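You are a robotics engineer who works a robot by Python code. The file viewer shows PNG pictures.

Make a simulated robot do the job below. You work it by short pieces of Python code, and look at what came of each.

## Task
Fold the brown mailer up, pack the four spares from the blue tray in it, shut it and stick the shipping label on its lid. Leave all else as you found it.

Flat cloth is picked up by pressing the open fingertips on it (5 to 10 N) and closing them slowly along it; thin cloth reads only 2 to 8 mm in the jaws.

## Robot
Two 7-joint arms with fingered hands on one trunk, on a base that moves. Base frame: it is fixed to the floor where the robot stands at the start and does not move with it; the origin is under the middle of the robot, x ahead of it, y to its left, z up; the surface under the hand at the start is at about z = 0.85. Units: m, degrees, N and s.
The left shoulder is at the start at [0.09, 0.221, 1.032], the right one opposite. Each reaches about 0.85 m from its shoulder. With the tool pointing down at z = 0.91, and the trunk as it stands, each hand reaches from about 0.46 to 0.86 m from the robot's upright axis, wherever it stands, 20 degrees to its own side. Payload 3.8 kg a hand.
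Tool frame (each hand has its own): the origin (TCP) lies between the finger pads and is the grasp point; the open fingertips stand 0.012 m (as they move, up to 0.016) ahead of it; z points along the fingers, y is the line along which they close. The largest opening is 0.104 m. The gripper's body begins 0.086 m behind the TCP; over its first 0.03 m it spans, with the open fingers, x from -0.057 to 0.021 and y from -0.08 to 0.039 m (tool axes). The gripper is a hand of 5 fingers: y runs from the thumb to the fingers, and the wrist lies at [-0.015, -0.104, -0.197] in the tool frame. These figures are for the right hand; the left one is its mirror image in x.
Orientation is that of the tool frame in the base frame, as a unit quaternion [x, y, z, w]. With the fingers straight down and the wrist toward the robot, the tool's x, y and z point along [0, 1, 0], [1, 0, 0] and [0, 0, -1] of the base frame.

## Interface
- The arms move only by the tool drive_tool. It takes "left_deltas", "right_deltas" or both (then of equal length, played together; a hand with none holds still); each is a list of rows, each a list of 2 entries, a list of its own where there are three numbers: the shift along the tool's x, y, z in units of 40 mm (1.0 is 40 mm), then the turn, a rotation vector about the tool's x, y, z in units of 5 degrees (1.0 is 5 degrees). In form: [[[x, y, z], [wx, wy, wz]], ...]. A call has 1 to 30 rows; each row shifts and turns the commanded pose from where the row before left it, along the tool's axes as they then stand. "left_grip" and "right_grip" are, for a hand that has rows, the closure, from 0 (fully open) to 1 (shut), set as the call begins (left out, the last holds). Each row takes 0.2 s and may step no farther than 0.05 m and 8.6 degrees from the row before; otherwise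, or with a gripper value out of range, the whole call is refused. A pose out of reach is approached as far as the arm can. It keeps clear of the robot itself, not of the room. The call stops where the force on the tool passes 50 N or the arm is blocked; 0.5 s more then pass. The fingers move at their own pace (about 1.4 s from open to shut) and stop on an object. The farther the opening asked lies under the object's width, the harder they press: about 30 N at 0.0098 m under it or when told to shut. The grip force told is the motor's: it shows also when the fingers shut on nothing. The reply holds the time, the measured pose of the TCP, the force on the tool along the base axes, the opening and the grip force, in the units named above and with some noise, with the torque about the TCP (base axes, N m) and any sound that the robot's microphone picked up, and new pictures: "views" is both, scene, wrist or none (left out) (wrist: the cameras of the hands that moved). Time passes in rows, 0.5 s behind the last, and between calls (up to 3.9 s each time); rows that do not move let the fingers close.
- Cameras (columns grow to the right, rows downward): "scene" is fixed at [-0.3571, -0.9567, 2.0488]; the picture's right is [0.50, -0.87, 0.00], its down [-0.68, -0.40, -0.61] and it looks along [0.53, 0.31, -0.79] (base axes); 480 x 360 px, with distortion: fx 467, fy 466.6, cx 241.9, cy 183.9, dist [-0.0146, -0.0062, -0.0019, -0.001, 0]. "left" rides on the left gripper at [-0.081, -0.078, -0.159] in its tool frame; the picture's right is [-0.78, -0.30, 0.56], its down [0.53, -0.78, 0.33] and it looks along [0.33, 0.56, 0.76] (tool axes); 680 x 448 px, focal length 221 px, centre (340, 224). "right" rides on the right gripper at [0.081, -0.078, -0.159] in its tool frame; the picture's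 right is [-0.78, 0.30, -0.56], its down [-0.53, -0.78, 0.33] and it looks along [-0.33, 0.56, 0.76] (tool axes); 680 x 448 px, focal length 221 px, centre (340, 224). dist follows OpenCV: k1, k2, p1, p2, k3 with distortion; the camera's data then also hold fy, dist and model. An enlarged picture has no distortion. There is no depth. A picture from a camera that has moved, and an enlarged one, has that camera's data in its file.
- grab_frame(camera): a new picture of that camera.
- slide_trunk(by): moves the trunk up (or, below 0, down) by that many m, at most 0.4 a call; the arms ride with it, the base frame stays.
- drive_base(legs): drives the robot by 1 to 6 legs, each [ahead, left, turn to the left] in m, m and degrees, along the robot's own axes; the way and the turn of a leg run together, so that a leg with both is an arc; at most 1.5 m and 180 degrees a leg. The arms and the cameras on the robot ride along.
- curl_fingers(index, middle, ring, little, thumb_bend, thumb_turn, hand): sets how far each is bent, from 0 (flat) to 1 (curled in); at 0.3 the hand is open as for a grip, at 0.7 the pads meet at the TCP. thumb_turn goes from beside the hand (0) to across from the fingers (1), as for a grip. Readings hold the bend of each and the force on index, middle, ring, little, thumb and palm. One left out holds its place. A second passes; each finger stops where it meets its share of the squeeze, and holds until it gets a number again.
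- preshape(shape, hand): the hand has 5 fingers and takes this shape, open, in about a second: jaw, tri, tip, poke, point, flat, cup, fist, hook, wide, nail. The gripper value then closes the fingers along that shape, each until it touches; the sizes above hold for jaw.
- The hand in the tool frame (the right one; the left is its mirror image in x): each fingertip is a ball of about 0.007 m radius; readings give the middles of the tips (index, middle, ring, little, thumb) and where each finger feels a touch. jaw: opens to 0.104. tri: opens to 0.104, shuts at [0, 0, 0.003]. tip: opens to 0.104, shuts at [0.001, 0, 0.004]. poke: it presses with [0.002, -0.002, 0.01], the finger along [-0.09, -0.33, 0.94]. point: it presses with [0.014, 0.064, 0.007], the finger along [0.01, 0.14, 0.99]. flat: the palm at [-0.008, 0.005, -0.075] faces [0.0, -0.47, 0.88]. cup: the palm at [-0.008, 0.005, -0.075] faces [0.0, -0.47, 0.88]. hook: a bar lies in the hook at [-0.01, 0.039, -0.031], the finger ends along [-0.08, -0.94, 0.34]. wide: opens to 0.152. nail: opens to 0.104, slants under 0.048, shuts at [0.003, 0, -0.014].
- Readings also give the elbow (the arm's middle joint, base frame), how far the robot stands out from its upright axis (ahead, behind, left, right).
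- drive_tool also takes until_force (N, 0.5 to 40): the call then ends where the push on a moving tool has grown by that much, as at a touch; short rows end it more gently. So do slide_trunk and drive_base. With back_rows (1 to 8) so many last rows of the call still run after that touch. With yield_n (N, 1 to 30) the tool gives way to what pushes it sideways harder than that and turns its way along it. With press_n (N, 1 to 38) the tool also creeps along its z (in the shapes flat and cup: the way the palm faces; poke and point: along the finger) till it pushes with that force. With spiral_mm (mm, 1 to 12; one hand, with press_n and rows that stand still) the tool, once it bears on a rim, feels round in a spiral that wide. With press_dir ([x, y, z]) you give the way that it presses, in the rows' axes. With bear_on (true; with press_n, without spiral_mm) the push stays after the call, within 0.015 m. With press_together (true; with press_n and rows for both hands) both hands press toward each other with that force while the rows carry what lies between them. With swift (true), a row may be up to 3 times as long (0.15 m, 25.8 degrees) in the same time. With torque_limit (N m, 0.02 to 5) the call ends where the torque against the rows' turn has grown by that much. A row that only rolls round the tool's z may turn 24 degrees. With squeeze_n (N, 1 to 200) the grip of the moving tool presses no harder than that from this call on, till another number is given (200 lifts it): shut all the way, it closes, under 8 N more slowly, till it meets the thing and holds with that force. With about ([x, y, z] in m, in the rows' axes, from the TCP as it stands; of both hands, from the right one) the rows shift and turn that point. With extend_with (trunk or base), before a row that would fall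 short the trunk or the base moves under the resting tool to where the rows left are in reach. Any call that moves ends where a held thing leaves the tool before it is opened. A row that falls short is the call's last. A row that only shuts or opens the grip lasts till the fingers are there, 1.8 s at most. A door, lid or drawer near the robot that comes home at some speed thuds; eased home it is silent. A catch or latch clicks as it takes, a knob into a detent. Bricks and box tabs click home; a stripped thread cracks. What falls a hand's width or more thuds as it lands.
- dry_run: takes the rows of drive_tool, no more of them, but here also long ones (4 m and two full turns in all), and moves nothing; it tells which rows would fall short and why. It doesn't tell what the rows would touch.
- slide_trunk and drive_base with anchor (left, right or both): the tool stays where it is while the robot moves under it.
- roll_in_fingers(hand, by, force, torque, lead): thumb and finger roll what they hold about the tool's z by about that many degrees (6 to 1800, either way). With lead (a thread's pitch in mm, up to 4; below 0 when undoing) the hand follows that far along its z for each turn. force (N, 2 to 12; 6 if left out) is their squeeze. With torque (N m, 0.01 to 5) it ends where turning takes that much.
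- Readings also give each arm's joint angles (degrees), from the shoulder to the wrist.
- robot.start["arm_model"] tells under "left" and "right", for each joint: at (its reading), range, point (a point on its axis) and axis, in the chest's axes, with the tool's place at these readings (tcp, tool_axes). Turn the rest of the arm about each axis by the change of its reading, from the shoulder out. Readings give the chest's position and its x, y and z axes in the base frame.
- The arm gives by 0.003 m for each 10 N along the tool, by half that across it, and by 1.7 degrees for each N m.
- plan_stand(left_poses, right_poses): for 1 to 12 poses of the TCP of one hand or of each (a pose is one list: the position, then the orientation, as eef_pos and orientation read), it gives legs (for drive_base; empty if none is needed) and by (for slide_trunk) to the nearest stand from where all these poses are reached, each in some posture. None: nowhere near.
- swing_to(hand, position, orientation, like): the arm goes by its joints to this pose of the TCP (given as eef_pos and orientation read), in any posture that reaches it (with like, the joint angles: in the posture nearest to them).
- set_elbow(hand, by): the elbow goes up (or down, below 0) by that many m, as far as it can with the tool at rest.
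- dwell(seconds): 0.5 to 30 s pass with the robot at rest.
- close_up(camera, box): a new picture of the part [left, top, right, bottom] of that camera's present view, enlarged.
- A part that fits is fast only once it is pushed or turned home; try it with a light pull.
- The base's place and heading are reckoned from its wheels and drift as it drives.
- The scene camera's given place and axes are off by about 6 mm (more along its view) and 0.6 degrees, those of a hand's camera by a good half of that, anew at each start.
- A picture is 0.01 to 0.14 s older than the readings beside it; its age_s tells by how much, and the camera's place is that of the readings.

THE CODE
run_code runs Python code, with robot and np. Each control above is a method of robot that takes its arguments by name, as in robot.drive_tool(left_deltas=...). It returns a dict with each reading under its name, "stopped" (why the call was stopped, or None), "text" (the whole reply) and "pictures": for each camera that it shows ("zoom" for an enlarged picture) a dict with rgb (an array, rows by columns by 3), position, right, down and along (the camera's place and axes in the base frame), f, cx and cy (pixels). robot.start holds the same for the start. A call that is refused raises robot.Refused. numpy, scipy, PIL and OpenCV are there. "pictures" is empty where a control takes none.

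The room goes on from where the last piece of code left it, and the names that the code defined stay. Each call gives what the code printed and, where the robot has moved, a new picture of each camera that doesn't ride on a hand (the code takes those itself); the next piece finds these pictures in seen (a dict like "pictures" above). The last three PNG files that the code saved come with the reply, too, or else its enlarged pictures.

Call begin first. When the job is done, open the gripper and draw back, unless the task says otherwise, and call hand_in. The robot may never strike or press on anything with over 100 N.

Request:
begin()

```text
The code runs in /workdir/runs/start0.
time_s: 0.0
left_eef_pos: [0.5555, -0.0461, 1.1422]
left_orientation: [0.707, 0.707, 0.0, 0.0]
left_force: [0.4, 0.3, 0.0]
left_wrist_torque: [-0.02, 0.01, 0.03]
left_grip_width: 0.1037
left_grip_force: 0.1
left_shape: jaw
left_bend: [0.3, 0.3, 0.3, 0.3, 0.3, 0.97]
left_finger forces: [0.0, 0.0, 0.0, 0.0, 0.0, 0.1]
left_fingertips: [[-0.0064, 0.0586, 0.0031], [0.0106, 0.0591, 0.0042], [0.0285, 0.0606, -0.0003], [0.0427, 0.0568, -0.0192], [-0.0002, -0.059, 0.002]]
left_joint angles: [137.9, 9.5, -77.4, 72.4, -98.8, 99.4, -118.5]
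left_elbow: [0.3344, 0.2419, 1.1919]
right_eef_pos: [0.3468, -0.4075, 1.0908]
right_orientation: [0.707, 0.707, 0.0, 0.0]
right_force: [-0.1, 0.6, 0.9]
right_wrist_torque: [-0.01, 0.02, 0.02]
right_grip_width: 0.1033
right_grip_force: 0.1
right_shape: jaw
right_bend: [0.3, 0.3, 0.3, 0.3, 0.3, 0.97]
right_finger forces: [0.0, 0.0, 0.1, 0.0, 0.0, 0.0]
right_fingertips: [[0.0056, 0.0582, 0.0036], [-0.0117, 0.0595, 0.0034], [-0.0277, 0.059, 0.0005], [-0.0433, 0.0567, -0.0195], [-0.0005, -0.0588, 0.0018]]
right_joint angles: [14.2, 79.5, 64.2, 120.6, 95.5, -115.2, 23.4]
right_elbow: [0.1041, -0.5136, 1.005]
trunk travel left (down, up): [-0.125, 0.331]
robot x, y, heading: [0.002, -0.0014, -0.1]
stands out: [0.632, 0.316, 0.313, 0.578]
chest position: [0.0525, 0.0003, 1.0434]
chest axes: [[0.9593, 0.0, -0.2825], [0.0, 1.0, 0.0001], [0.2825, -0.0001, 0.9593]]
at 0 s; pictures: scene
```

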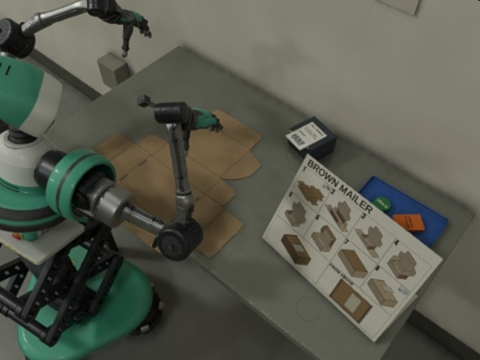

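```python
from PIL import Image
import numpy as np, json
def save(p,name,scale=1):
    im=Image.fromarray(p['rgb'])
    if scale!=1: im=im.resize((int(im.width*scale),int(im.height*scale)),Image.LANCZOS)
    im.save(name)
print(robot.start.keys())
print(robot.start['arm_model'])
r=robot.close_up(camera='scene',box=[255,145,455,345]); print(r['text']); save(r['pictures']['zoom'],'card.png'); print(r['pictures']['zoom']['rgb'].shape)
r=robot.grab_frame(camera='left'); save(r['pictures']['left'],'l.png'); print({k:v for k,v in r['pictures']['left'].items() if k!='rgb'})
r=robot.grab_frame(camera='right'); save(r['pictures']['right'],'r.png')
```

```text
dict_keys(['stopped', 'text', 'time_s', 'left_eef_pos', 'left_orientation', 'left_force', 'left_wrist_torque', 'left_grip_width', 'left_grip_force', 'left_shape', 'left_bend', 'left_finger forces', 'left_fingertips', 'left_joint angles', 'left_elbow', 'right_eef_pos', 'right_orientation', 'right_force', 'right_wrist_torque', 'right_grip_width', 'right_grip_force', 'right_shape', 'right_bend', 'right_finger forces', 'right_fingertips', 'right_joint angles', 'right_elbow', 'trunk travel left (down, up)', 'robot x, y, heading', 'stands out', 'chest position', 'chest axes', 'pictures', 'arm_model'])
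{'left': {'at': [137.93, 9.54, -77.43, 72.39, -98.77, 99.41, -118.46], 'range': [[-66.0, 170.0], [-23.0, 147.0], [-147.0, 147.0], [2.0, 144.0], [-164.0, 164.0], [-115.0, 115.0], [-172.0, 172.0]], 'point': [[0.0396, 0.1522, 0.0002], [0.0396, 0.2212, 0.0002], [0.0975, 0.2358, 0.0643], [0.231, 0.2412, 0.2219], [0.2657, 0.1635, 0.29], [0.299, -0.0299, 0.396], [0.3431, -0.0299, 0.3632]], 'axis': [[0.0, -1.0, 0.0001], [-0.7425, 0.0001, 0.6698], [-0.6605, -0.1659, -0.7322], [0.7489, -0.2147, -0.6269], [-0.1491, 0.8672, -0.4751], [0.524, 0.4768, 0.7057], [-0.8029, 0.0, 0.5961]], 'slides': [False, False, False, False, False, False, False], 'tcp': [0.4549, -0.045, 0.2362], 'tool_axes': [[-0.0002, 1.0, -0.0003], [0.9593, 0.0003, 0.2824], [0.2824, -0.0002, -0.9593]]}, 'right': {'at': [14.22, 79.5, 64.15, 120.58, 95.53, -115.17, 23.38], 'range': [[-66.0, 170.0], [-23.0, 147.0], [-147.0, 147.0], [2.0, 144.0], [-164.0, 164.0], [-115.0, 115.0], [-172.0, 172.0]], 'point': [[0.0396, -0.152, 0.0002], [0.0396, -0.221, 0.0002], [0.0436, -0.3071, -0.0152], [0.0588, -0.513, -0.0228], [0.0791, -0.5028, 0.0838], [0.1134, -0.4226, 0.2891], [0.1576, -0.4227, 0.2564]], 'axis': [[0.0, -1.0, 0.0001], [-0.9693, 0.0, -0.2459], [0.0448, -0.9833, -0.1765], [-0.9777, -0.0794, 0.1943], [0.1538, 0.3592, 0.9205], [0.2364, -0.9179, 0.3187], [0.803, -0.0002, -0.596]], 'slides': [False, False, False, False, False, False, False], 'tcp': [0.2694, -0.4077, 0.1295], 'tool_axes': [[0.0002, 1.0, -0.0001], [0.9592, -0.0001, 0.2826], [0.2826, -0.0001, -0.9592]]}}
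1.78 times; it has an f, cx and cy of its own
(358, 480, 3)
{'position': array([ 0.4777, -0.1268,  1.2989]), 'right': array([-0.2963, -0.7761, -0.5567]), 'down': array([-0.7764,  0.5351, -0.3328]), 'along': array([ 0.5562,  0.3336, -0.7611]), 'f': 220.6, 'cx': 340.0, 'cy': 224.0, 'age_s': 0.026}
at 0 s; pictures: card.png, l.png, r.png
```

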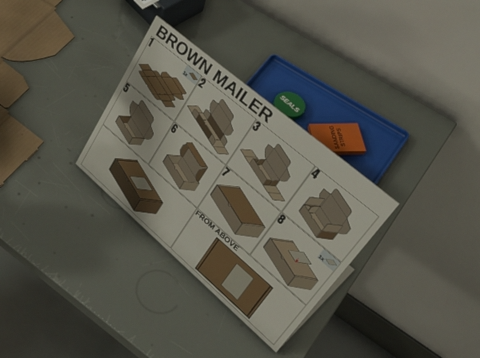

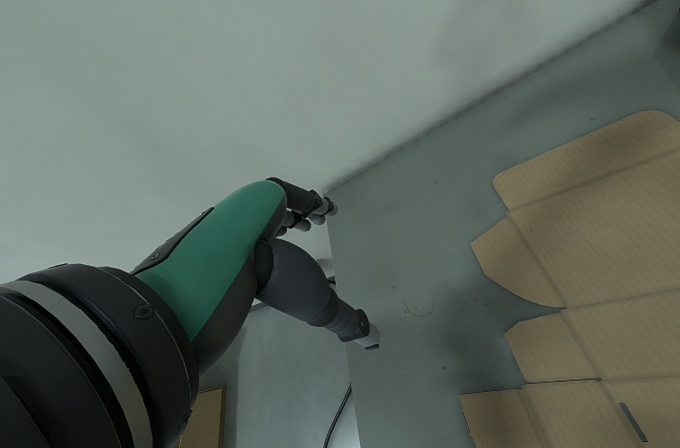

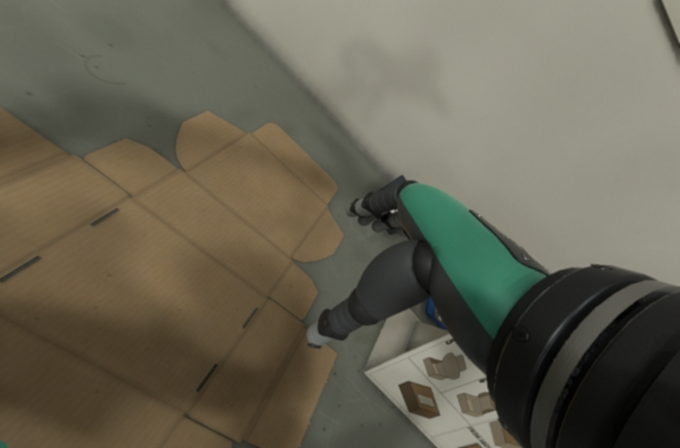

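```python
def zoom(cam,box,name,scale=2):
    r=robot.close_up(camera=cam,box=box); p=r['pictures']['zoom']; save(p,name,scale); return p
p=zoom('scene',[278,165,358,225],'z1.png')
p=zoom('scene',[345,205,425,285],'z2.png')
p=zoom('scene',[275,195,355,275],'z3.png')
```

```text
at 0 s; pictures: z1.png, z2.png, z3.png
```

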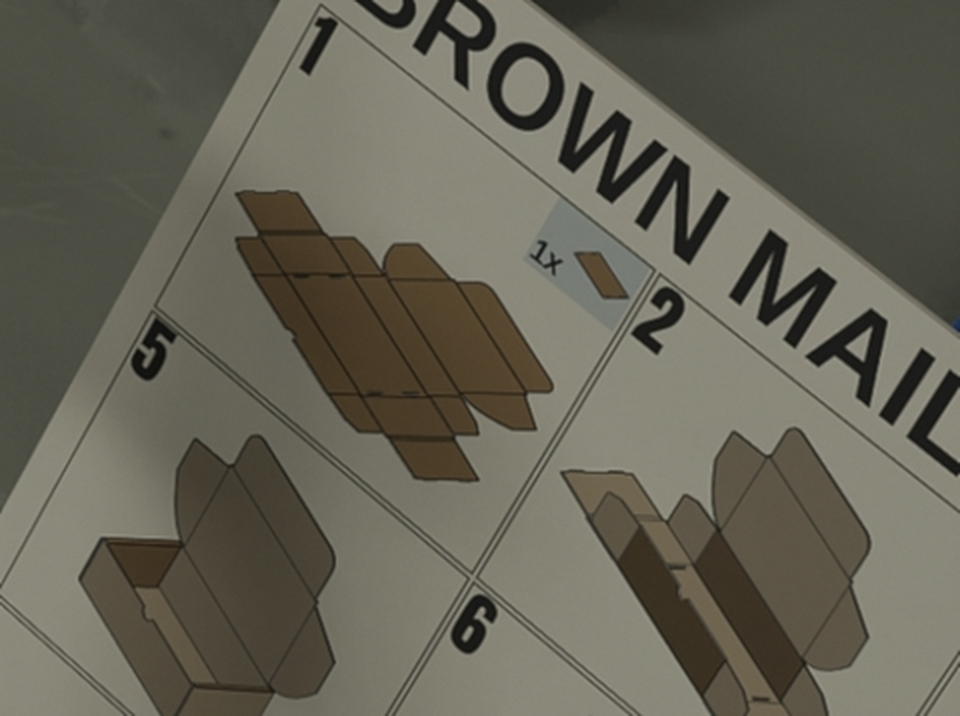

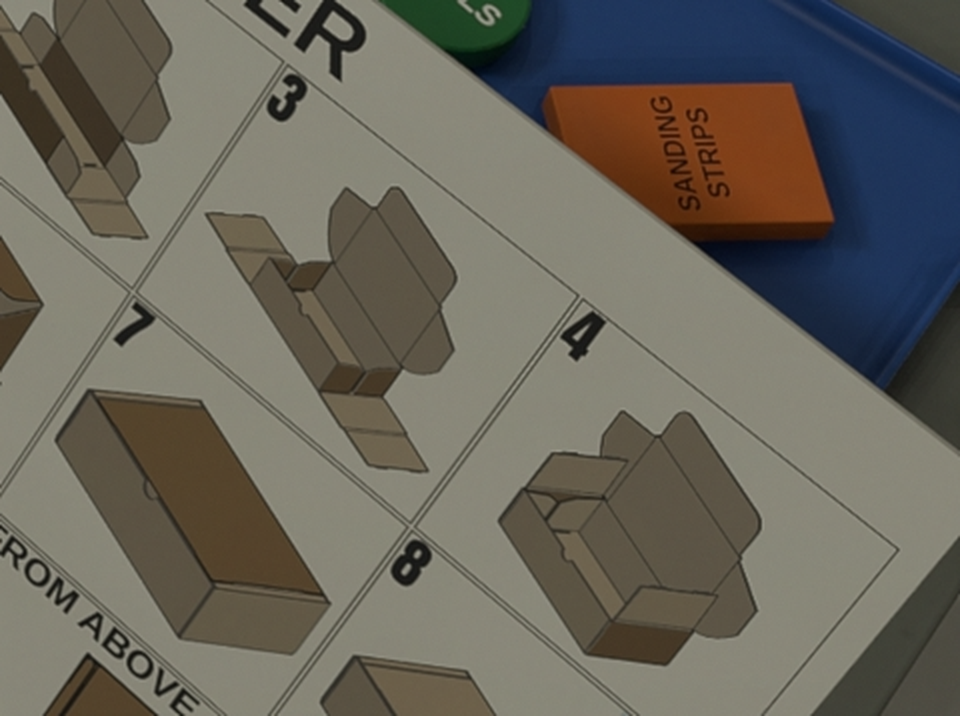

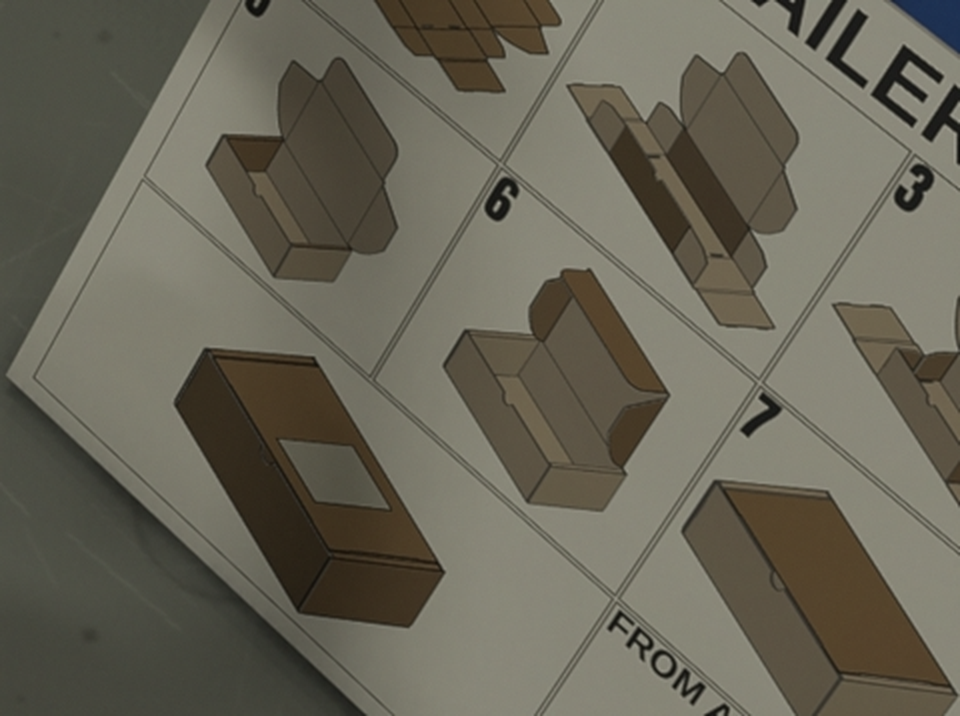

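```python
p=zoom('scene',[320,255,420,335],'z1.png')
p=zoom('scene',[275,105,355,165],'z2.png')
p=zoom('scene',[85,100,285,270],'z3.png')
print({k:v for k,v in robot.start['pictures']['scene'].items() if k!='rgb'})
```

```text
{'position': array([-0.3571, -0.9567,  2.0488]), 'right': array([ 0.5001, -0.866 ,  0.    ]), 'down': array([-0.6843, -0.3952, -0.6129]), 'along': array([ 0.5307,  0.3065, -0.7902]), 'f': 467.0, 'cx': 241.9, 'cy': 183.9, 'fy': 466.6, 'dist': array([-0.0146, -0.0062, -0.0019, -0.001 ,  0.    ]), 'model': 'radial', 'age_s': 0.088}
at 0 s; pictures: z1.png, z2.png, z3.png
```

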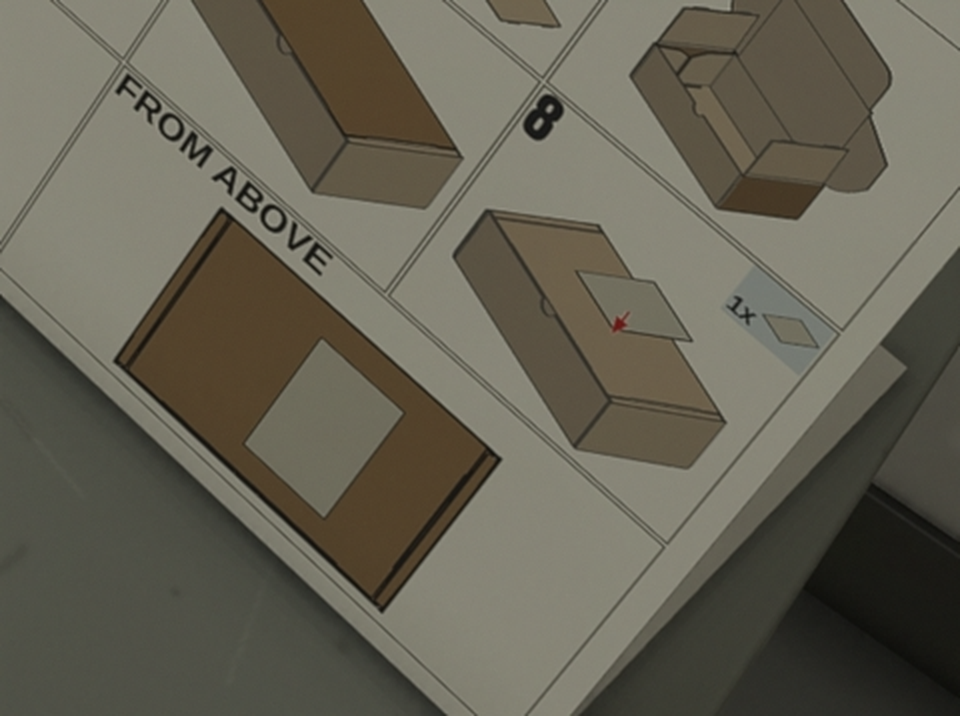

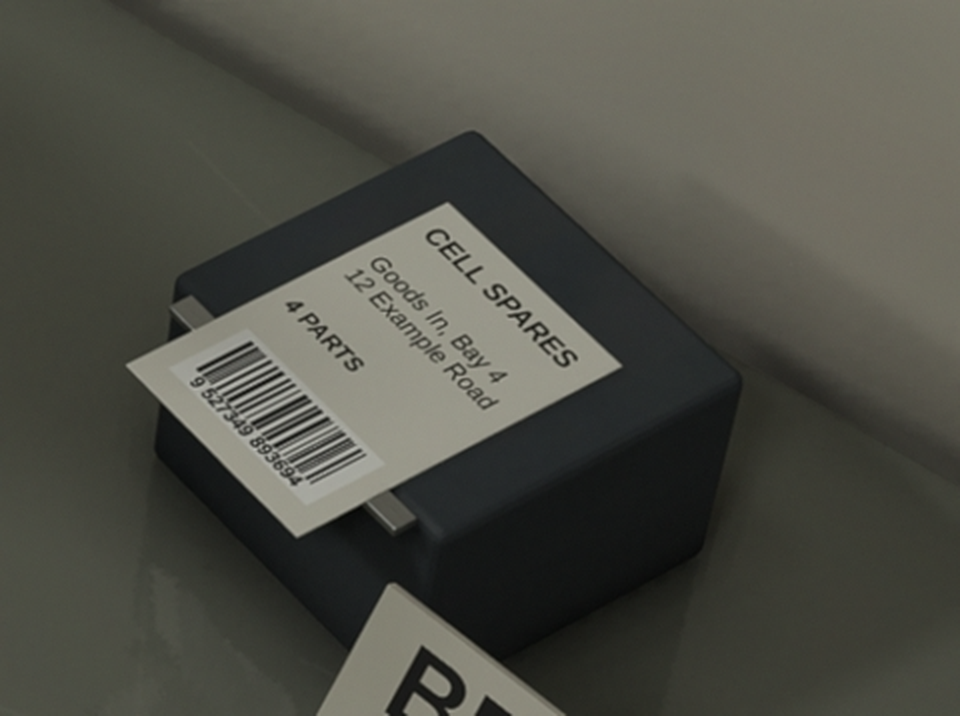

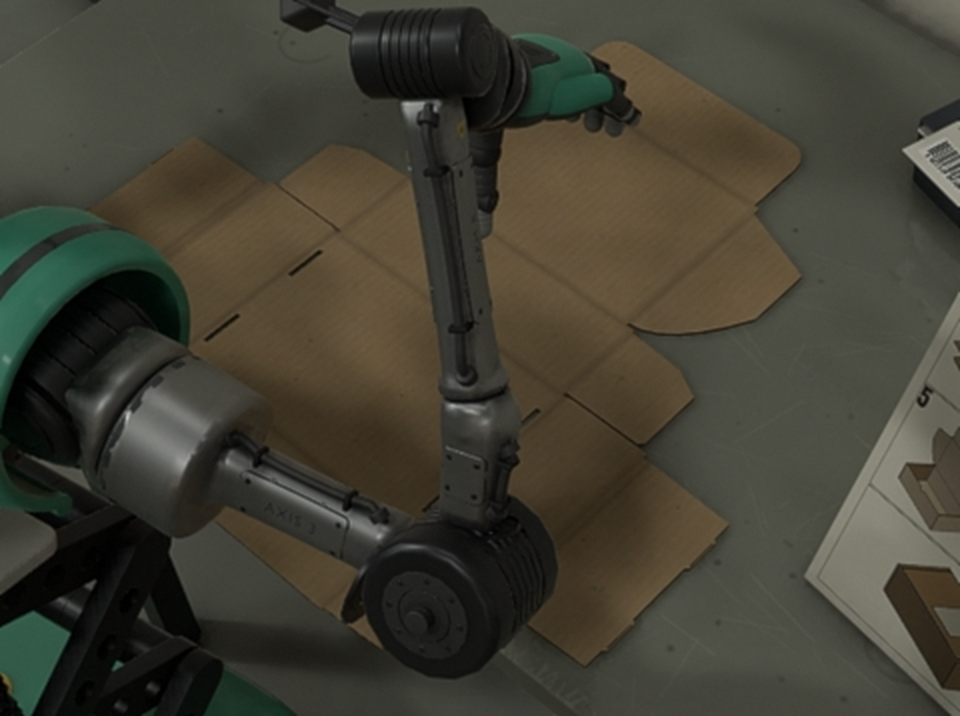

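```python
import cv2
from scipy.spatial.transform import Rotation as Rot
np.set_printoptions(precision=4,suppress=True,linewidth=160)
def proj(p,P):
    P=np.atleast_2d(np.asarray(P,float)); d=P-p['position']
    x=d@p['right']; y=d@p['down']; z=d@p['along']
    z=np.where(z<1e-3,1e-3,z)
    x=x/z;y=y/z
    if 'dist' in p and p.get('dist') is not None:
        k1,k2,p1,p2,k3=p['dist']; r2=x*x+y*y
        r2c=np.minimum(r2,2)
        rad=1+k1*r2c+k2*r2c**2+k3*r2c**3
        x,y=x*rad+2*p1*x*y+p2*(r2+2*x*x), y*rad+p1*(r2+2*y*y)+2*p2*x*y
    return np.stack([p['f']*x+p['cx'],p.get('fy',p['f'])*y+p['cy']],-1)
def ray(p,u,v):
    x=(u-p['cx'])/p['f']; y=(v-p['cy'])/p.get('fy',p['f'])
    if 'dist' in p and p.get('dist') is not None:
        q=cv2.undistortPoints(np.array([[[x,y]]],float),np.eye(3),np.array(p['dist'],float))[0,0]; x,y=q
    d=p['along']+x*p['right']+y*p['down']; return d/np.linalg.norm(d)
def hit(p,u,v,z=0.85):
    d=ray(p,u,v); t=(z-p['position'][2])/d[2]; return p['position']+t*d
def tri(obs):
    A=np.zeros((3,3));b=np.zeros(3)
    for p,u,v in obs:
        d=ray(p,u,v);M=np.eye(3)-np.outer(d,d);A+=M;b+=M@p['position']
    X=np.linalg.solve(A,b)
    res=[np.linalg.norm(np.cross(X-p['position'],ray(p,u,v))) for p,u,v in obs]
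    return X,np.array(res)
def topview(p,xr,yr,z=0.85,res=0.001,name=None,grid=0.05,gain=1.0):
    # image: up = +x, left = +y
    xs=np.arange(xr[1],xr[0],-res); ys=np.arange(yr[1],yr[0],-res)
    X,Y=np.meshgrid(xs,ys,indexing='ij')
    uv=proj(p,np.stack([X.ravel(),Y.ravel(),np.full(X.size,z)],-1)).reshape(X.shape+(2,)).astype(np.float32)
    im=cv2.remap(p['rgb'],uv[...,0]-0.0,uv[...,1]-0.0,cv2.INTER_CUBIC)
    im=np.clip(im*gain,0,255).astype(np.uint8)
    if grid:
        ov=im.copy()
        for x in np.arange(np.ceil(xr[0]/grid)*grid,xr[1],grid):
            r=int(round((xr[1]-x)/res)); cv2.line(ov,(0,r),(im.shape[1],r),(0,255,255),1); cv2.putText(im,'%.2f'%x,(2,r-2),0,0.4,(255,255,0),1);cv2.putText(ov,'%.2f'%x,(2,r-2),0,0.4,(255,255,0),1)
        for y in np.arange(np.ceil(yr[0]/grid)*grid,yr[1],grid):
            c=int(round((yr[1]-y)/res)); cv2.line(ov,(c,0),(c,im.shape[0]),(0,255,255),1); cv2.putText(im,'%.2f'%y,(c+2,12),0,0.4,(255,255,0),1);cv2.putText(ov,'%.2f'%y,(c+2,12),0,0.4,(255,255,0),1)
        im=cv2.addWeighted(im,0.8,ov,0.2,0)
    if name: Image.fromarray(im).save(name)
    return im
ps=robot.grab_frame(camera='scene')['pictures']['scene']
pr=robot.grab_frame(camera='right')['pictures']['right']
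pl=robot.grab_frame(camera='left')['pictures']['left']
topview(ps,(0.1,0.95),(-1.15,0.35),res=0.0015,name='t1.png',grid=0.1,gain=1.4)
topview(pr,(0.15,0.8),(-0.6,0.2),name='t2.png',gain=1.4)
topview(pl,(0.15,0.8),(-0.6,0.2),name='t3.png',gain=1.4)
```

```text
at 0 s; pictures: t1.png, t2.png, t3.png
```

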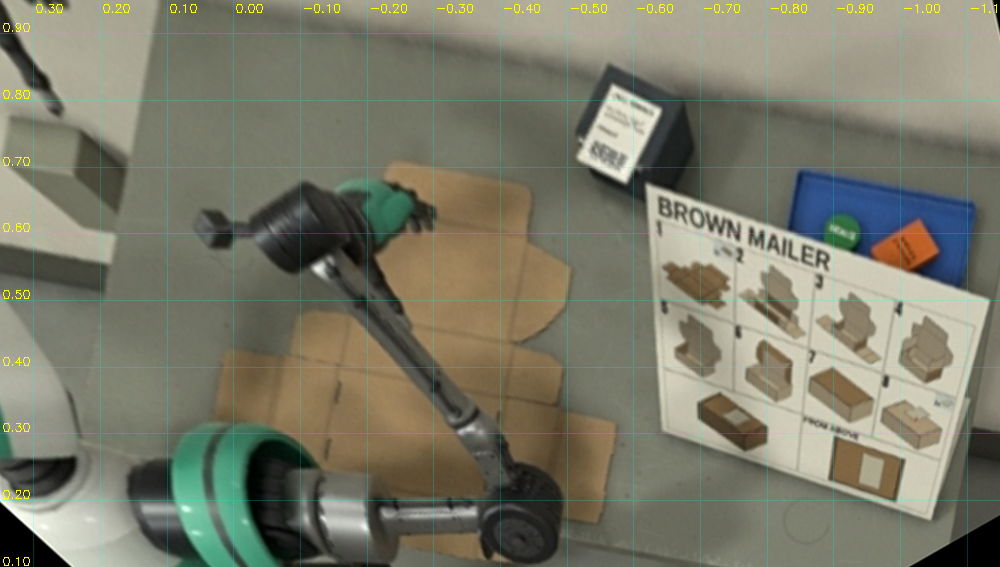

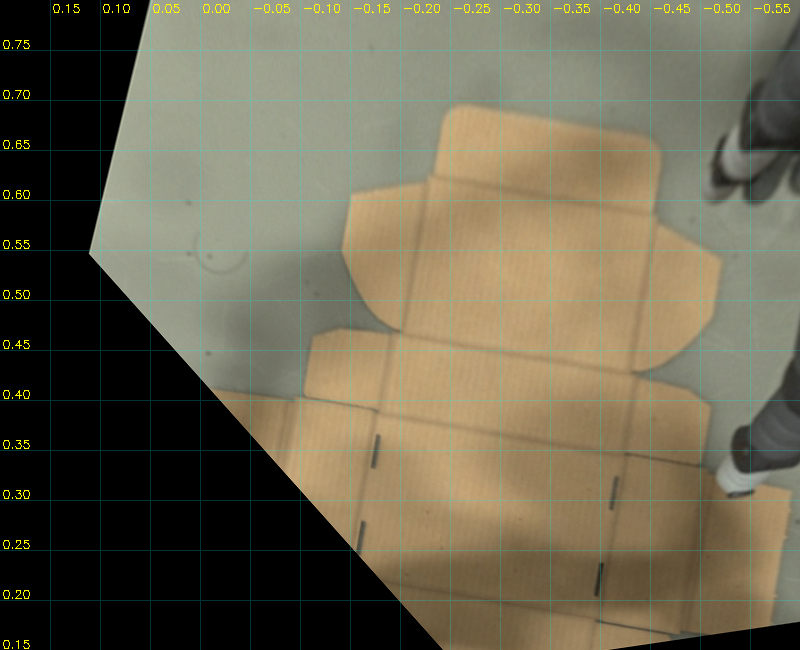

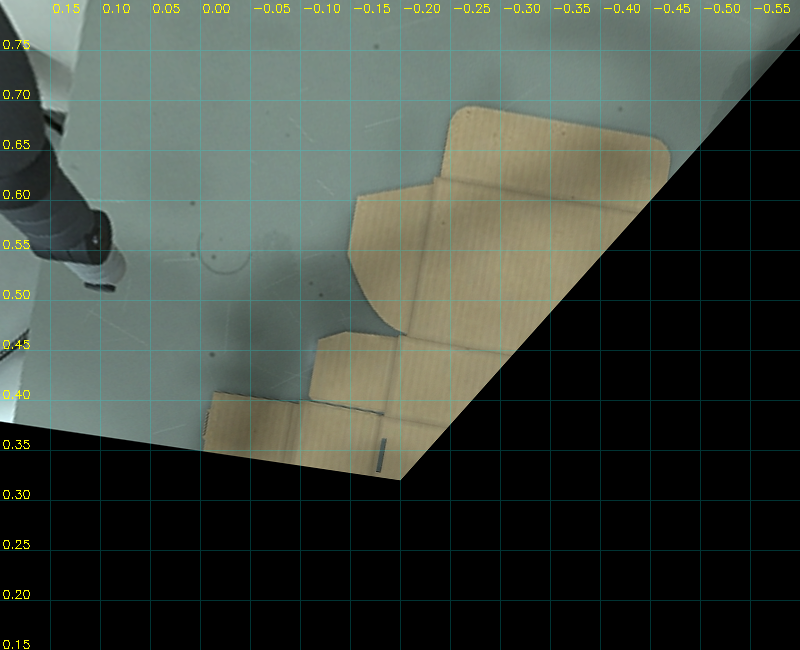

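```python
import time
p=zoom('scene',[0,160,260,360],'z1.png')
p=zoom('scene',[0,0,240,180],'z2.png')
p=zoom('scene',[350,165,460,255],'z3.png')
```

```text
at 0 s; pictures: z1.png, z2.png, z3.png
```

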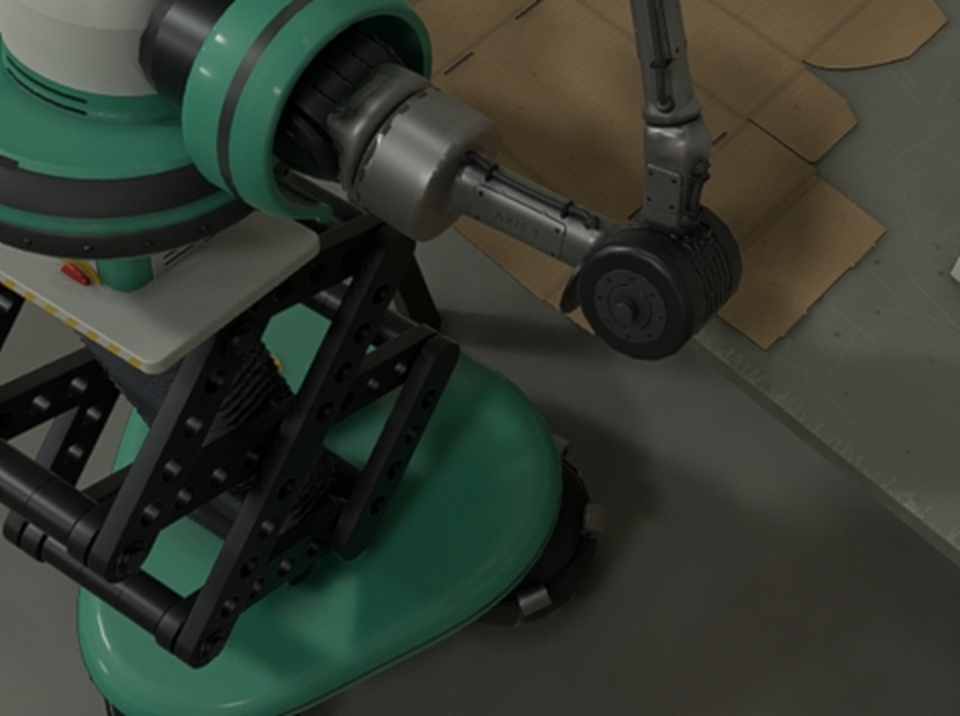

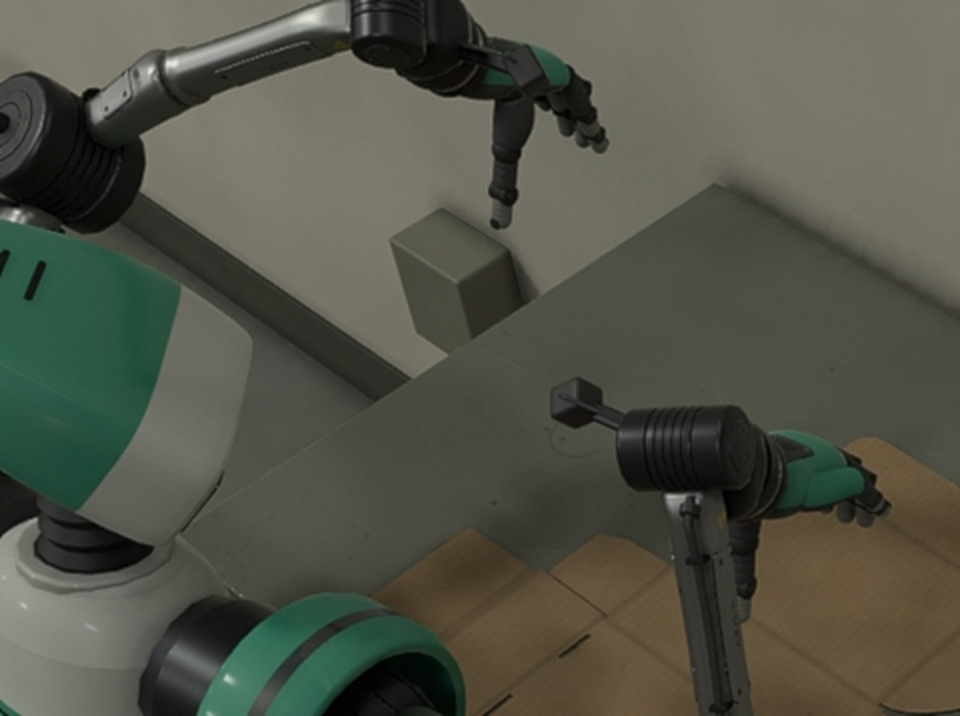

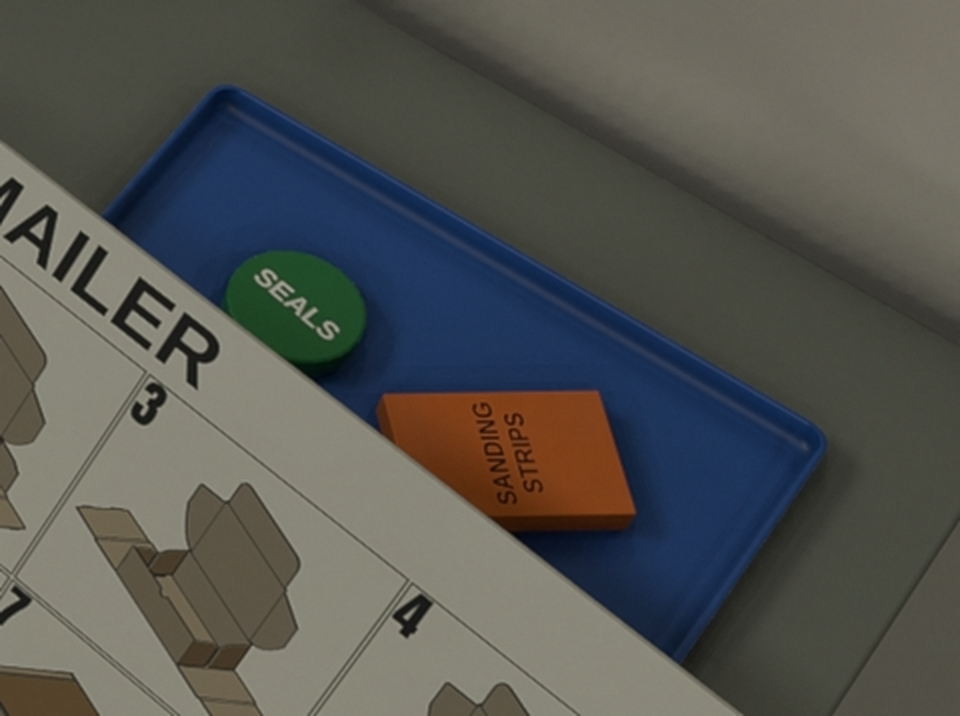

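```python
r=robot.drive_base(legs=[[-0.25,0,0],[0,-0.19,0],[0,0,-10]])
print(r['text'])
```

```text
time_s: 4.1
left_eef_pos: [0.2898, -0.3392, 1.1406]
left_orientation: [0.767, 0.641, 0.0, 0.001]
left_force: [-0.3, -0.6, -0.2]
left_wrist_torque: [0.02, -0.01, 0.0]
left_grip_width: 0.1037
left_grip_force: 0.1
left_shape: jaw
left_bend: [0.3, 0.3, 0.3, 0.3, 0.3, 0.97]
left_finger forces: [0.0, 0.0, 0.0, 0.1, 0.0, 0.0]
left_fingertips: [[-0.0064, 0.0586, 0.0031], [0.0106, 0.0591, 0.0042], [0.0285, 0.0606, -0.0003], [0.0427, 0.0568, -0.0192], [-0.0002, -0.059, 0.002]]
left_joint angles: [137.9, 9.6, -77.4, 72.4, -98.8, 99.4, -118.5]
left_elbow: [0.123, -0.019, 1.1876]
right_eef_pos: [0.0188, -0.6588, 1.0909]
right_orientation: [0.767, 0.641, 0.001, -0.001]
right_force: [-0.6, 1.1, -0.2]
right_wrist_torque: [-0.03, 0.01, 0.03]
right_grip_width: 0.1035
right_grip_force: 0.1
right_shape: jaw
right_bend: [0.3, 0.3, 0.3, 0.3, 0.3, 0.97]
right_finger forces: [0.0, 0.0, 0.1, 0.0, 0.0, 0.1]
right_fingertips: [[0.0056, 0.0582, 0.0036], [-0.0117, 0.0595, 0.0034], [-0.0277, 0.059, 0.0005], [-0.0433, 0.0567, -0.0195], [-0.0005, -0.0588, 0.0018]]
right_joint angles: [14.2, 79.5, 64.1, 120.5, 95.5, -115.2, 23.3]
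right_elbow: [-0.2405, -0.7171, 1.0016]
trunk travel left (down, up): [-0.125, 0.331]
robot x, y, heading: [-0.2514, -0.195, -10.3]
stands out: [0.632, 0.357, 0.354, 0.578]
chest position: [-0.1968, -0.2054, 1.0427]
chest axes: [[0.9441, -0.1701, -0.2824], [0.1775, 0.9841, 0.0007], [0.2778, -0.0508, 0.9593]]
at 4 s; pictures: scene
```

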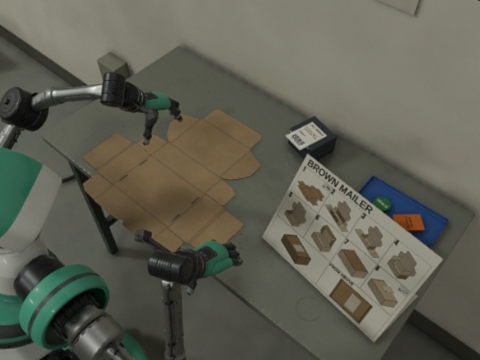

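```python
pz=zoom('scene',[70,100,280,260],'z1.png',2)
print({k:v for k,v in pz.items() if k!='rgb'})
pl=robot.grab_frame(camera='left')['pictures']['left']; save(pl,'l.png',1.5)
topview(pz,(0.05,0.75),(-0.62,0.1),res=0.0008,name='t1.png',gain=1.5)
```

```text
{'position': array([-0.3571, -0.9566,  2.0488]), 'right': array([ 0.5001, -0.866 ,  0.    ]), 'down': array([-0.6843, -0.3952, -0.6129]), 'along': array([ 0.5307,  0.3065, -0.7902]), 'f': 1042.9, 'cx': 389.6, 'cy': 187.4, 'age_s': 0.044}
at 4 s; pictures: z1.png, l.png, t1.png
```

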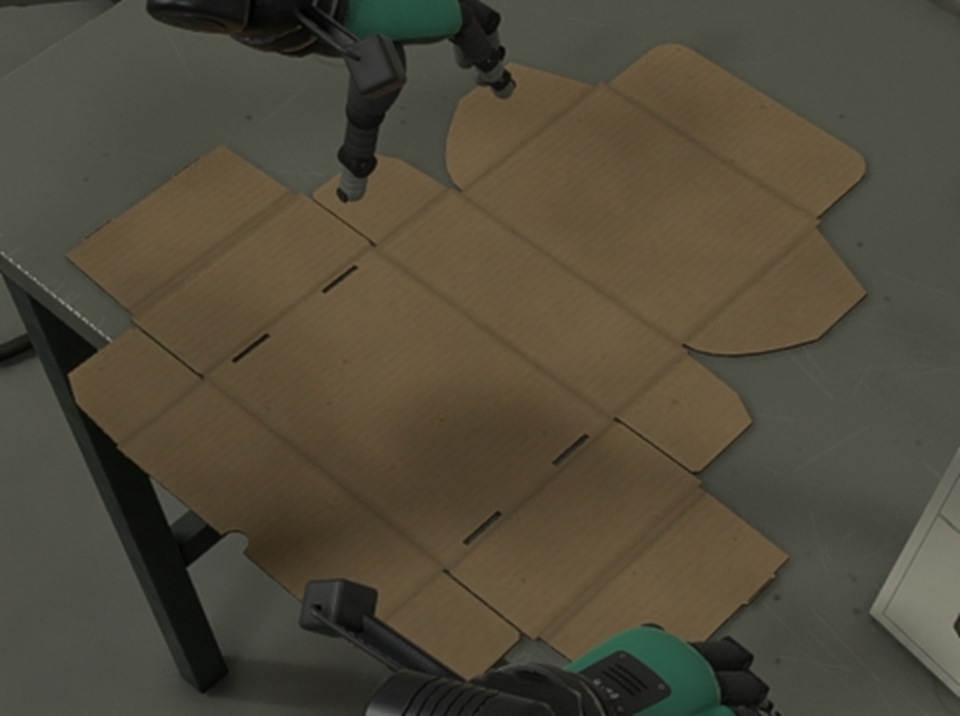

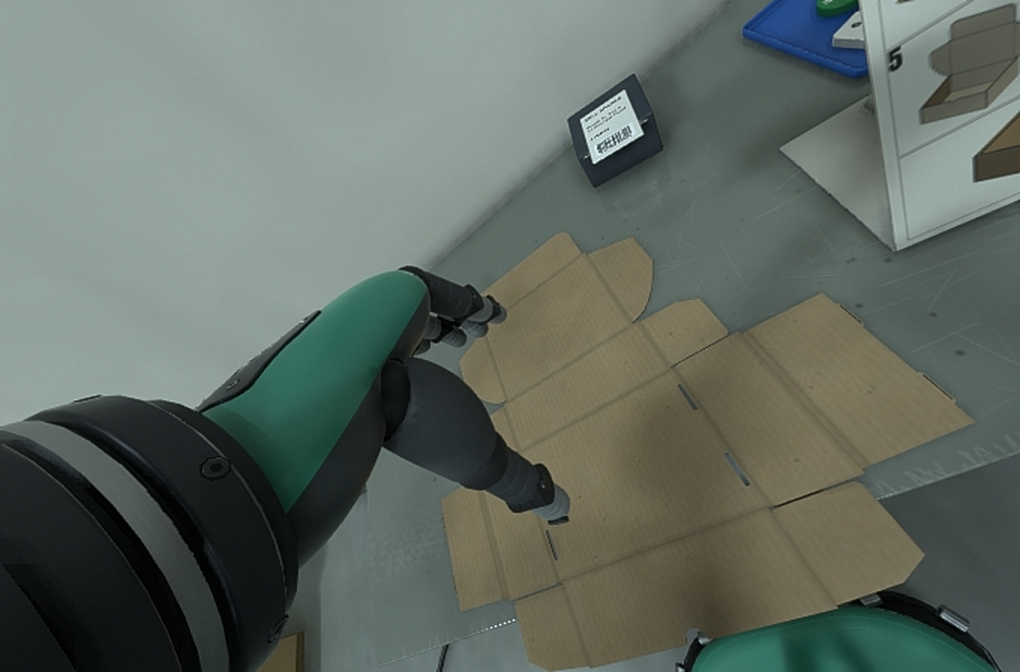

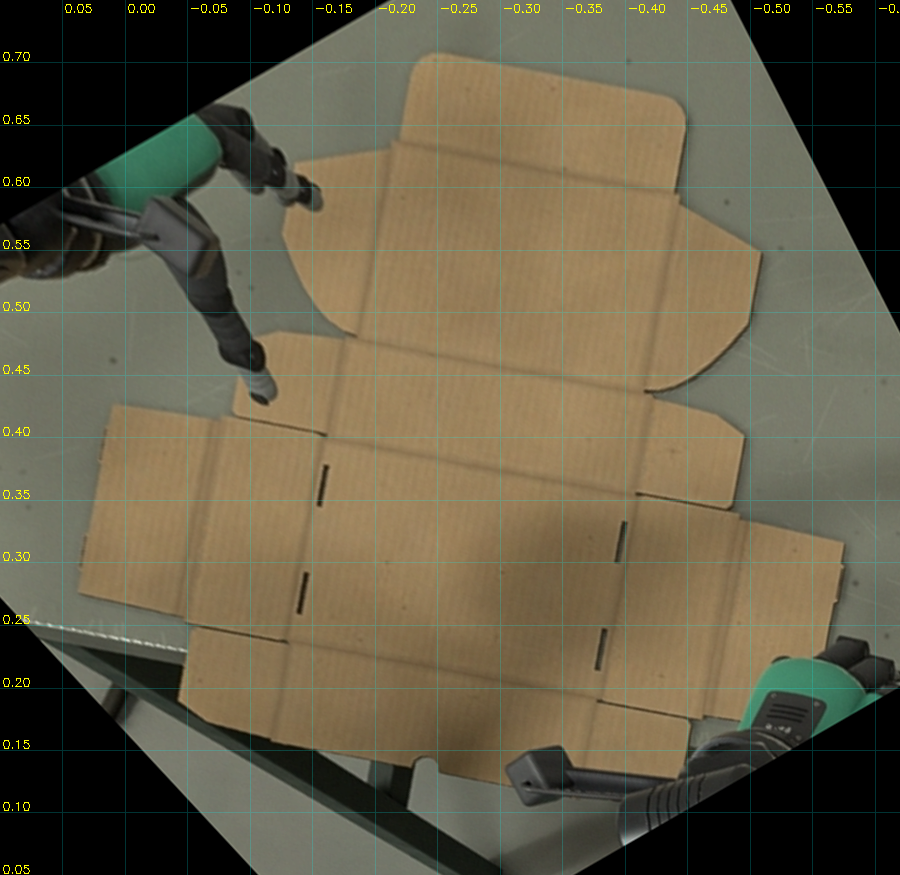

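```python
TH=np.radians(-10.3); WO=np.array([0.28,-0.29,0.85])
RW=Rot.from_euler('z',TH).as_matrix()
def w2b(p): return np.asarray(p,float)@RW.T+WO
def b2w(p): return (np.asarray(p,float)-WO)@RW
def wcam(p):
    q=dict(p); q['position']=b2w(p['position'])
    for k in ('right','down','along'): q[k]=np.asarray(p[k])@RW
    return q
S={}; CMD={}
def upd(r):
    for k,v in r.items():
        if k!='pictures': S[k]=v
    return r
def pose(h):
    return b2w(S[h+'_eef_pos']), RW.T@Rot.from_quat(S[h+'_orientation']).as_matrix()
def sync(h=None):
    for k in ([h] if h else ['left','right']): CMD[k]=pose(k)
def force(h): return np.asarray(S[h+'_force'])@RW
def tips(h):
    p,R=pose(h); return p+np.asarray(S[h+'_fingertips'])@R.T
R0=np.array([[0,1,0],[1,0,0],[0,0,-1]],float).T
def Rx(a): return Rot.from_euler('x',a,degrees=True).as_matrix()
def Ry(a): return Rot.from_euler('y',a,degrees=True).as_matrix()
def Rz(a): return Rot.from_euler('z',a,degrees=True).as_matrix()
def ori(yaw=0,pitch=0,roll=0):
    # pitch>0 tilts the fingers forward (away from the wrist); roll>0 tilts them to the left
    return Rz(yaw)@Ry(-pitch)@Rx(roll)@R0
def interp(a,b,n):
    (p0,A),(p1,B)=a,b; rv=Rot.from_matrix(A.T@B).as_rotvec()
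    return [(p0+(p1-p0)*t, A@Rot.from_rotvec(rv*t).as_matrix()) for t in np.arange(1,n+1)/n]
def nsteps(a,b,step,ang):
    return max(1,int(np.ceil(max(np.linalg.norm(b[0]-a[0])/step, np.degrees(Rot.from_matrix(a[1].T@b[1]).magnitude())/ang)-1e-9)))
def torows(start,poses):
    rows=[];p,A=start
    for q,B in poses:
        rows.append([list(map(float,A.T@(q-p)/0.04)),list(map(float,np.degrees(Rot.from_matrix(A.T@B).as_rotvec())/5))]); p,A=q,B
    return rows
def expand(start,wps,step,ang):
    out=[];cur=start
    for w in wps:
        if isinstance(w,tuple): w=(np.asarray(w[0],float) if w[0] is not None else cur[0], w[1] if w[1] is not None else cur[1])
        else: w=(np.asarray(w,float),cur[1])
        out+=interp(cur,w,nsteps(cur,w,step,ang)); cur=w
    return out
def brief(h):
    p,R=pose(h); e=p-CMD[h][0]; ea=np.degrees(Rot.from_matrix(CMD[h][1].T@R).magnitude())
    print(h[0].upper(),'p',p,'err',np.round(e*1000,1),'%.1fdeg'%ea,'F',np.round(force(h),1),'w %.4f gf %.1f'%(S[h+'_grip_width'],S[h+'_grip_force']),'ff',S[h+'_finger forces'],'q',np.round(S[h+'_joint angles']).astype(int).tolist())
KNOWN=set(robot.start.keys())
def extra(r):
    for line in r['text'].split('\n'):
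        k=line.split(':')[0]
        if k not in KNOWN and line.strip(): print('   >>',line)
def mv(left=None,right=None,step=0.03,ang=7,lg=None,rg=None,hold=0,quiet=False,**kw):
    P={}
    for h,w in (('left',left),('right',right)):
        if w is not None: P[h]=expand(CMD[h],w,step,ang)
    n=max(len(v) for v in P.values())+hold
    for h in P: P[h]=P[h]+[P[h][-1]]*(n-len(P[h]))
    i=0
    while i<n:
        a={}
        for h in P: a[h+'_deltas']=torows(CMD[h],P[h][i:i+30])
        if i==0:
            if lg is not None: a['left_grip']=lg
            if rg is not None: a['right_grip']=rg
        r=upd(robot.drive_tool(**a,**kw)); extra(r)
        for h in P: CMD[h]=P[h][min(i+30,n)-1]
        if r['stopped'] or 'press_n' in kw or 'yield_n' in kw:
            if r['stopped']: print('STOPPED',r['stopped'])
            if not quiet:
                for h in P: brief(h)
            for h in P: sync(h)
            if r['stopped']: return r
        i+=30
    if not quiet:
        for h in P: brief(h)
    return r
def dry(h,wps):
    rows=torows(CMD[h],expand(CMD[h],wps,0.3,45))
    r=robot.dry_run(**{h+'_deltas':rows}); print(r['text']); return r
def cam(c,name=None,scale=1):
    p=wcam(robot.grab_frame(camera=c)['pictures'][c])
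    if name: save(p,name,scale)
    return p
def zoomw(c,box,name=None,scale=1.5):
    p=wcam(robot.close_up(camera=c,box=[int(round(b)) for b in box])['pictures']['zoom'])
    if name: save(p,name,scale)
    return p
upd(r); sync()
brief('left');brief('right')
topview(wcam(pl),(-0.22,0.46),(-0.36,0.36),z=0.002,res=0.0008,name='t1.png',gain=1.4)
```

```text
L p [ 0.0184 -0.0467  0.2906] err [0. 0. 0.] 0.0deg F [-0.2 -0.6 -0.2] w 0.1037 gf 0.1 ff [0.0, 0.0, 0.0, 0.1, 0.0, 0.0] q [138, 10, -77, 72, -99, 99, -118]
R p [-0.191  -0.4096  0.2409] err [0. 0. 0.] 0.0deg F [-0.8  1.  -0.2] w 0.1035 gf 0.1 ff [0.0, 0.0, 0.1, 0.0, 0.0, 0.1] q [14, 80, 64, 120, 96, -115, 23]
at 4 s; pictures: t1.png
```

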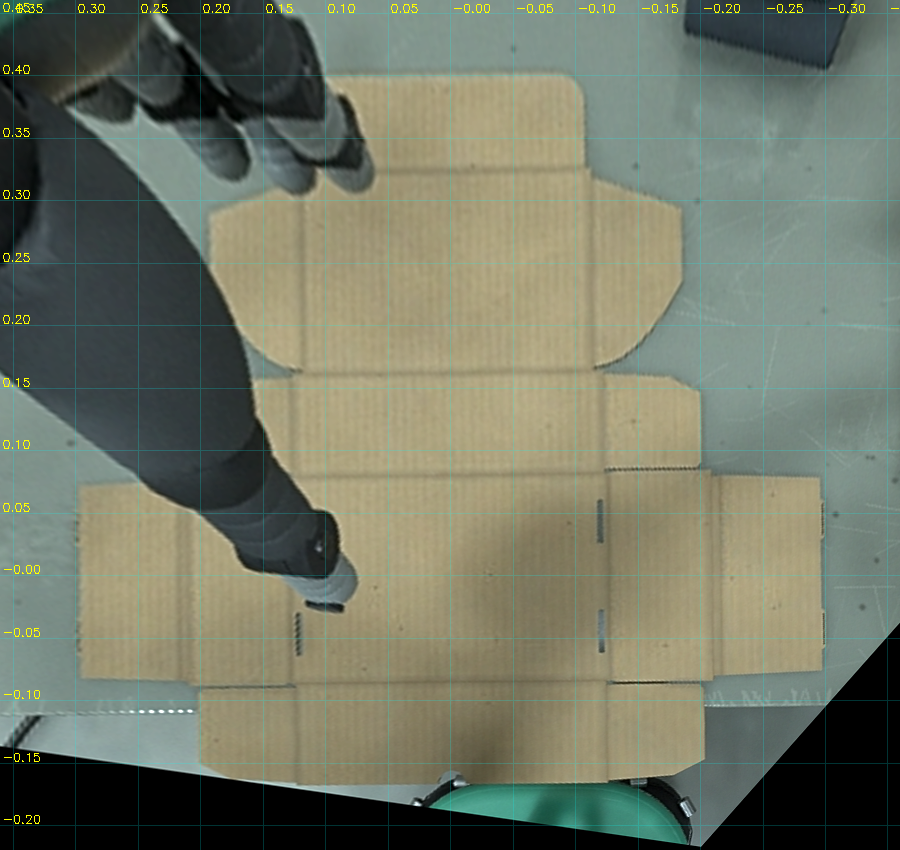

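```python
pa=zoomw('left',[440,180,670,400],None)
topview(pa,(-0.18,0.18),(-0.32,0.0),z=0.002,res=0.0004,name='t1.png',gain=1.4,grid=0.02)
r=upd(robot.slide_trunk(by=0.15)); print(r['text']); sync()
```

```text
time_s: 6.5
left_eef_pos: [0.2899, -0.337, 1.2882]
left_orientation: [0.767, 0.641, -0.003, 0.0]
left_force: [-0.1, -0.6, 0.2]
left_wrist_torque: [0.03, 0.01, -0.02]
left_grip_width: 0.1037
left_grip_force: 0.0
left_shape: jaw
left_bend: [0.3, 0.3, 0.3, 0.3, 0.3, 0.97]
left_finger forces: [0.0, 0.1, 0.0, 0.0, 0.1, 0.0]
left_fingertips: [[-0.0064, 0.0586, 0.0031], [0.0106, 0.0591, 0.0042], [0.0285, 0.0606, -0.0003], [0.0427, 0.0568, -0.0192], [-0.0002, -0.059, 0.002]]
left_joint angles: [126.2, 6.0, -83.8, 61.2, -97.6, 91.9, -125.0]
left_elbow: [0.0709, -0.0296, 1.3513]
right_eef_pos: [0.0216, -0.6591, 1.2393]
right_orientation: [0.767, 0.641, 0.001, 0.001]
right_force: [-0.6, -0.3, -0.4]
right_wrist_torque: [0.01, 0.01, 0.01]
right_grip_width: 0.1035
right_grip_force: 0.0
right_shape: jaw
right_bend: [0.3, 0.3, 0.3, 0.3, 0.3, 0.97]
right_finger forces: [0.0, 0.0, 0.1, 0.0, 0.1, 0.1]
right_fingertips: [[0.0056, 0.0582, 0.0036], [-0.0117, 0.0595, 0.0034], [-0.0277, 0.059, 0.0005], [-0.0433, 0.0567, -0.0195], [-0.0005, -0.0588, 0.0018]]
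right_joint angles: [25.3, 78.5, 34.6, 117.3, 87.8, -110.1, 21.8]
right_elbow: [-0.2636, -0.7131, 1.1663]
trunk travel left (down, up): [-0.275, 0.181]
robot x, y, heading: [-0.2513, -0.1951, -10.3]
stands out: [0.632, 0.357, 0.354, 0.578]
chest position: [-0.252, -0.1956, 1.2012]
chest axes: [[0.9803, -0.176, -0.0901], [0.1768, 0.9843, 0.0003], [0.0886, -0.0162, 0.9959]]
at 7 s; pictures: scene, t1.png
```

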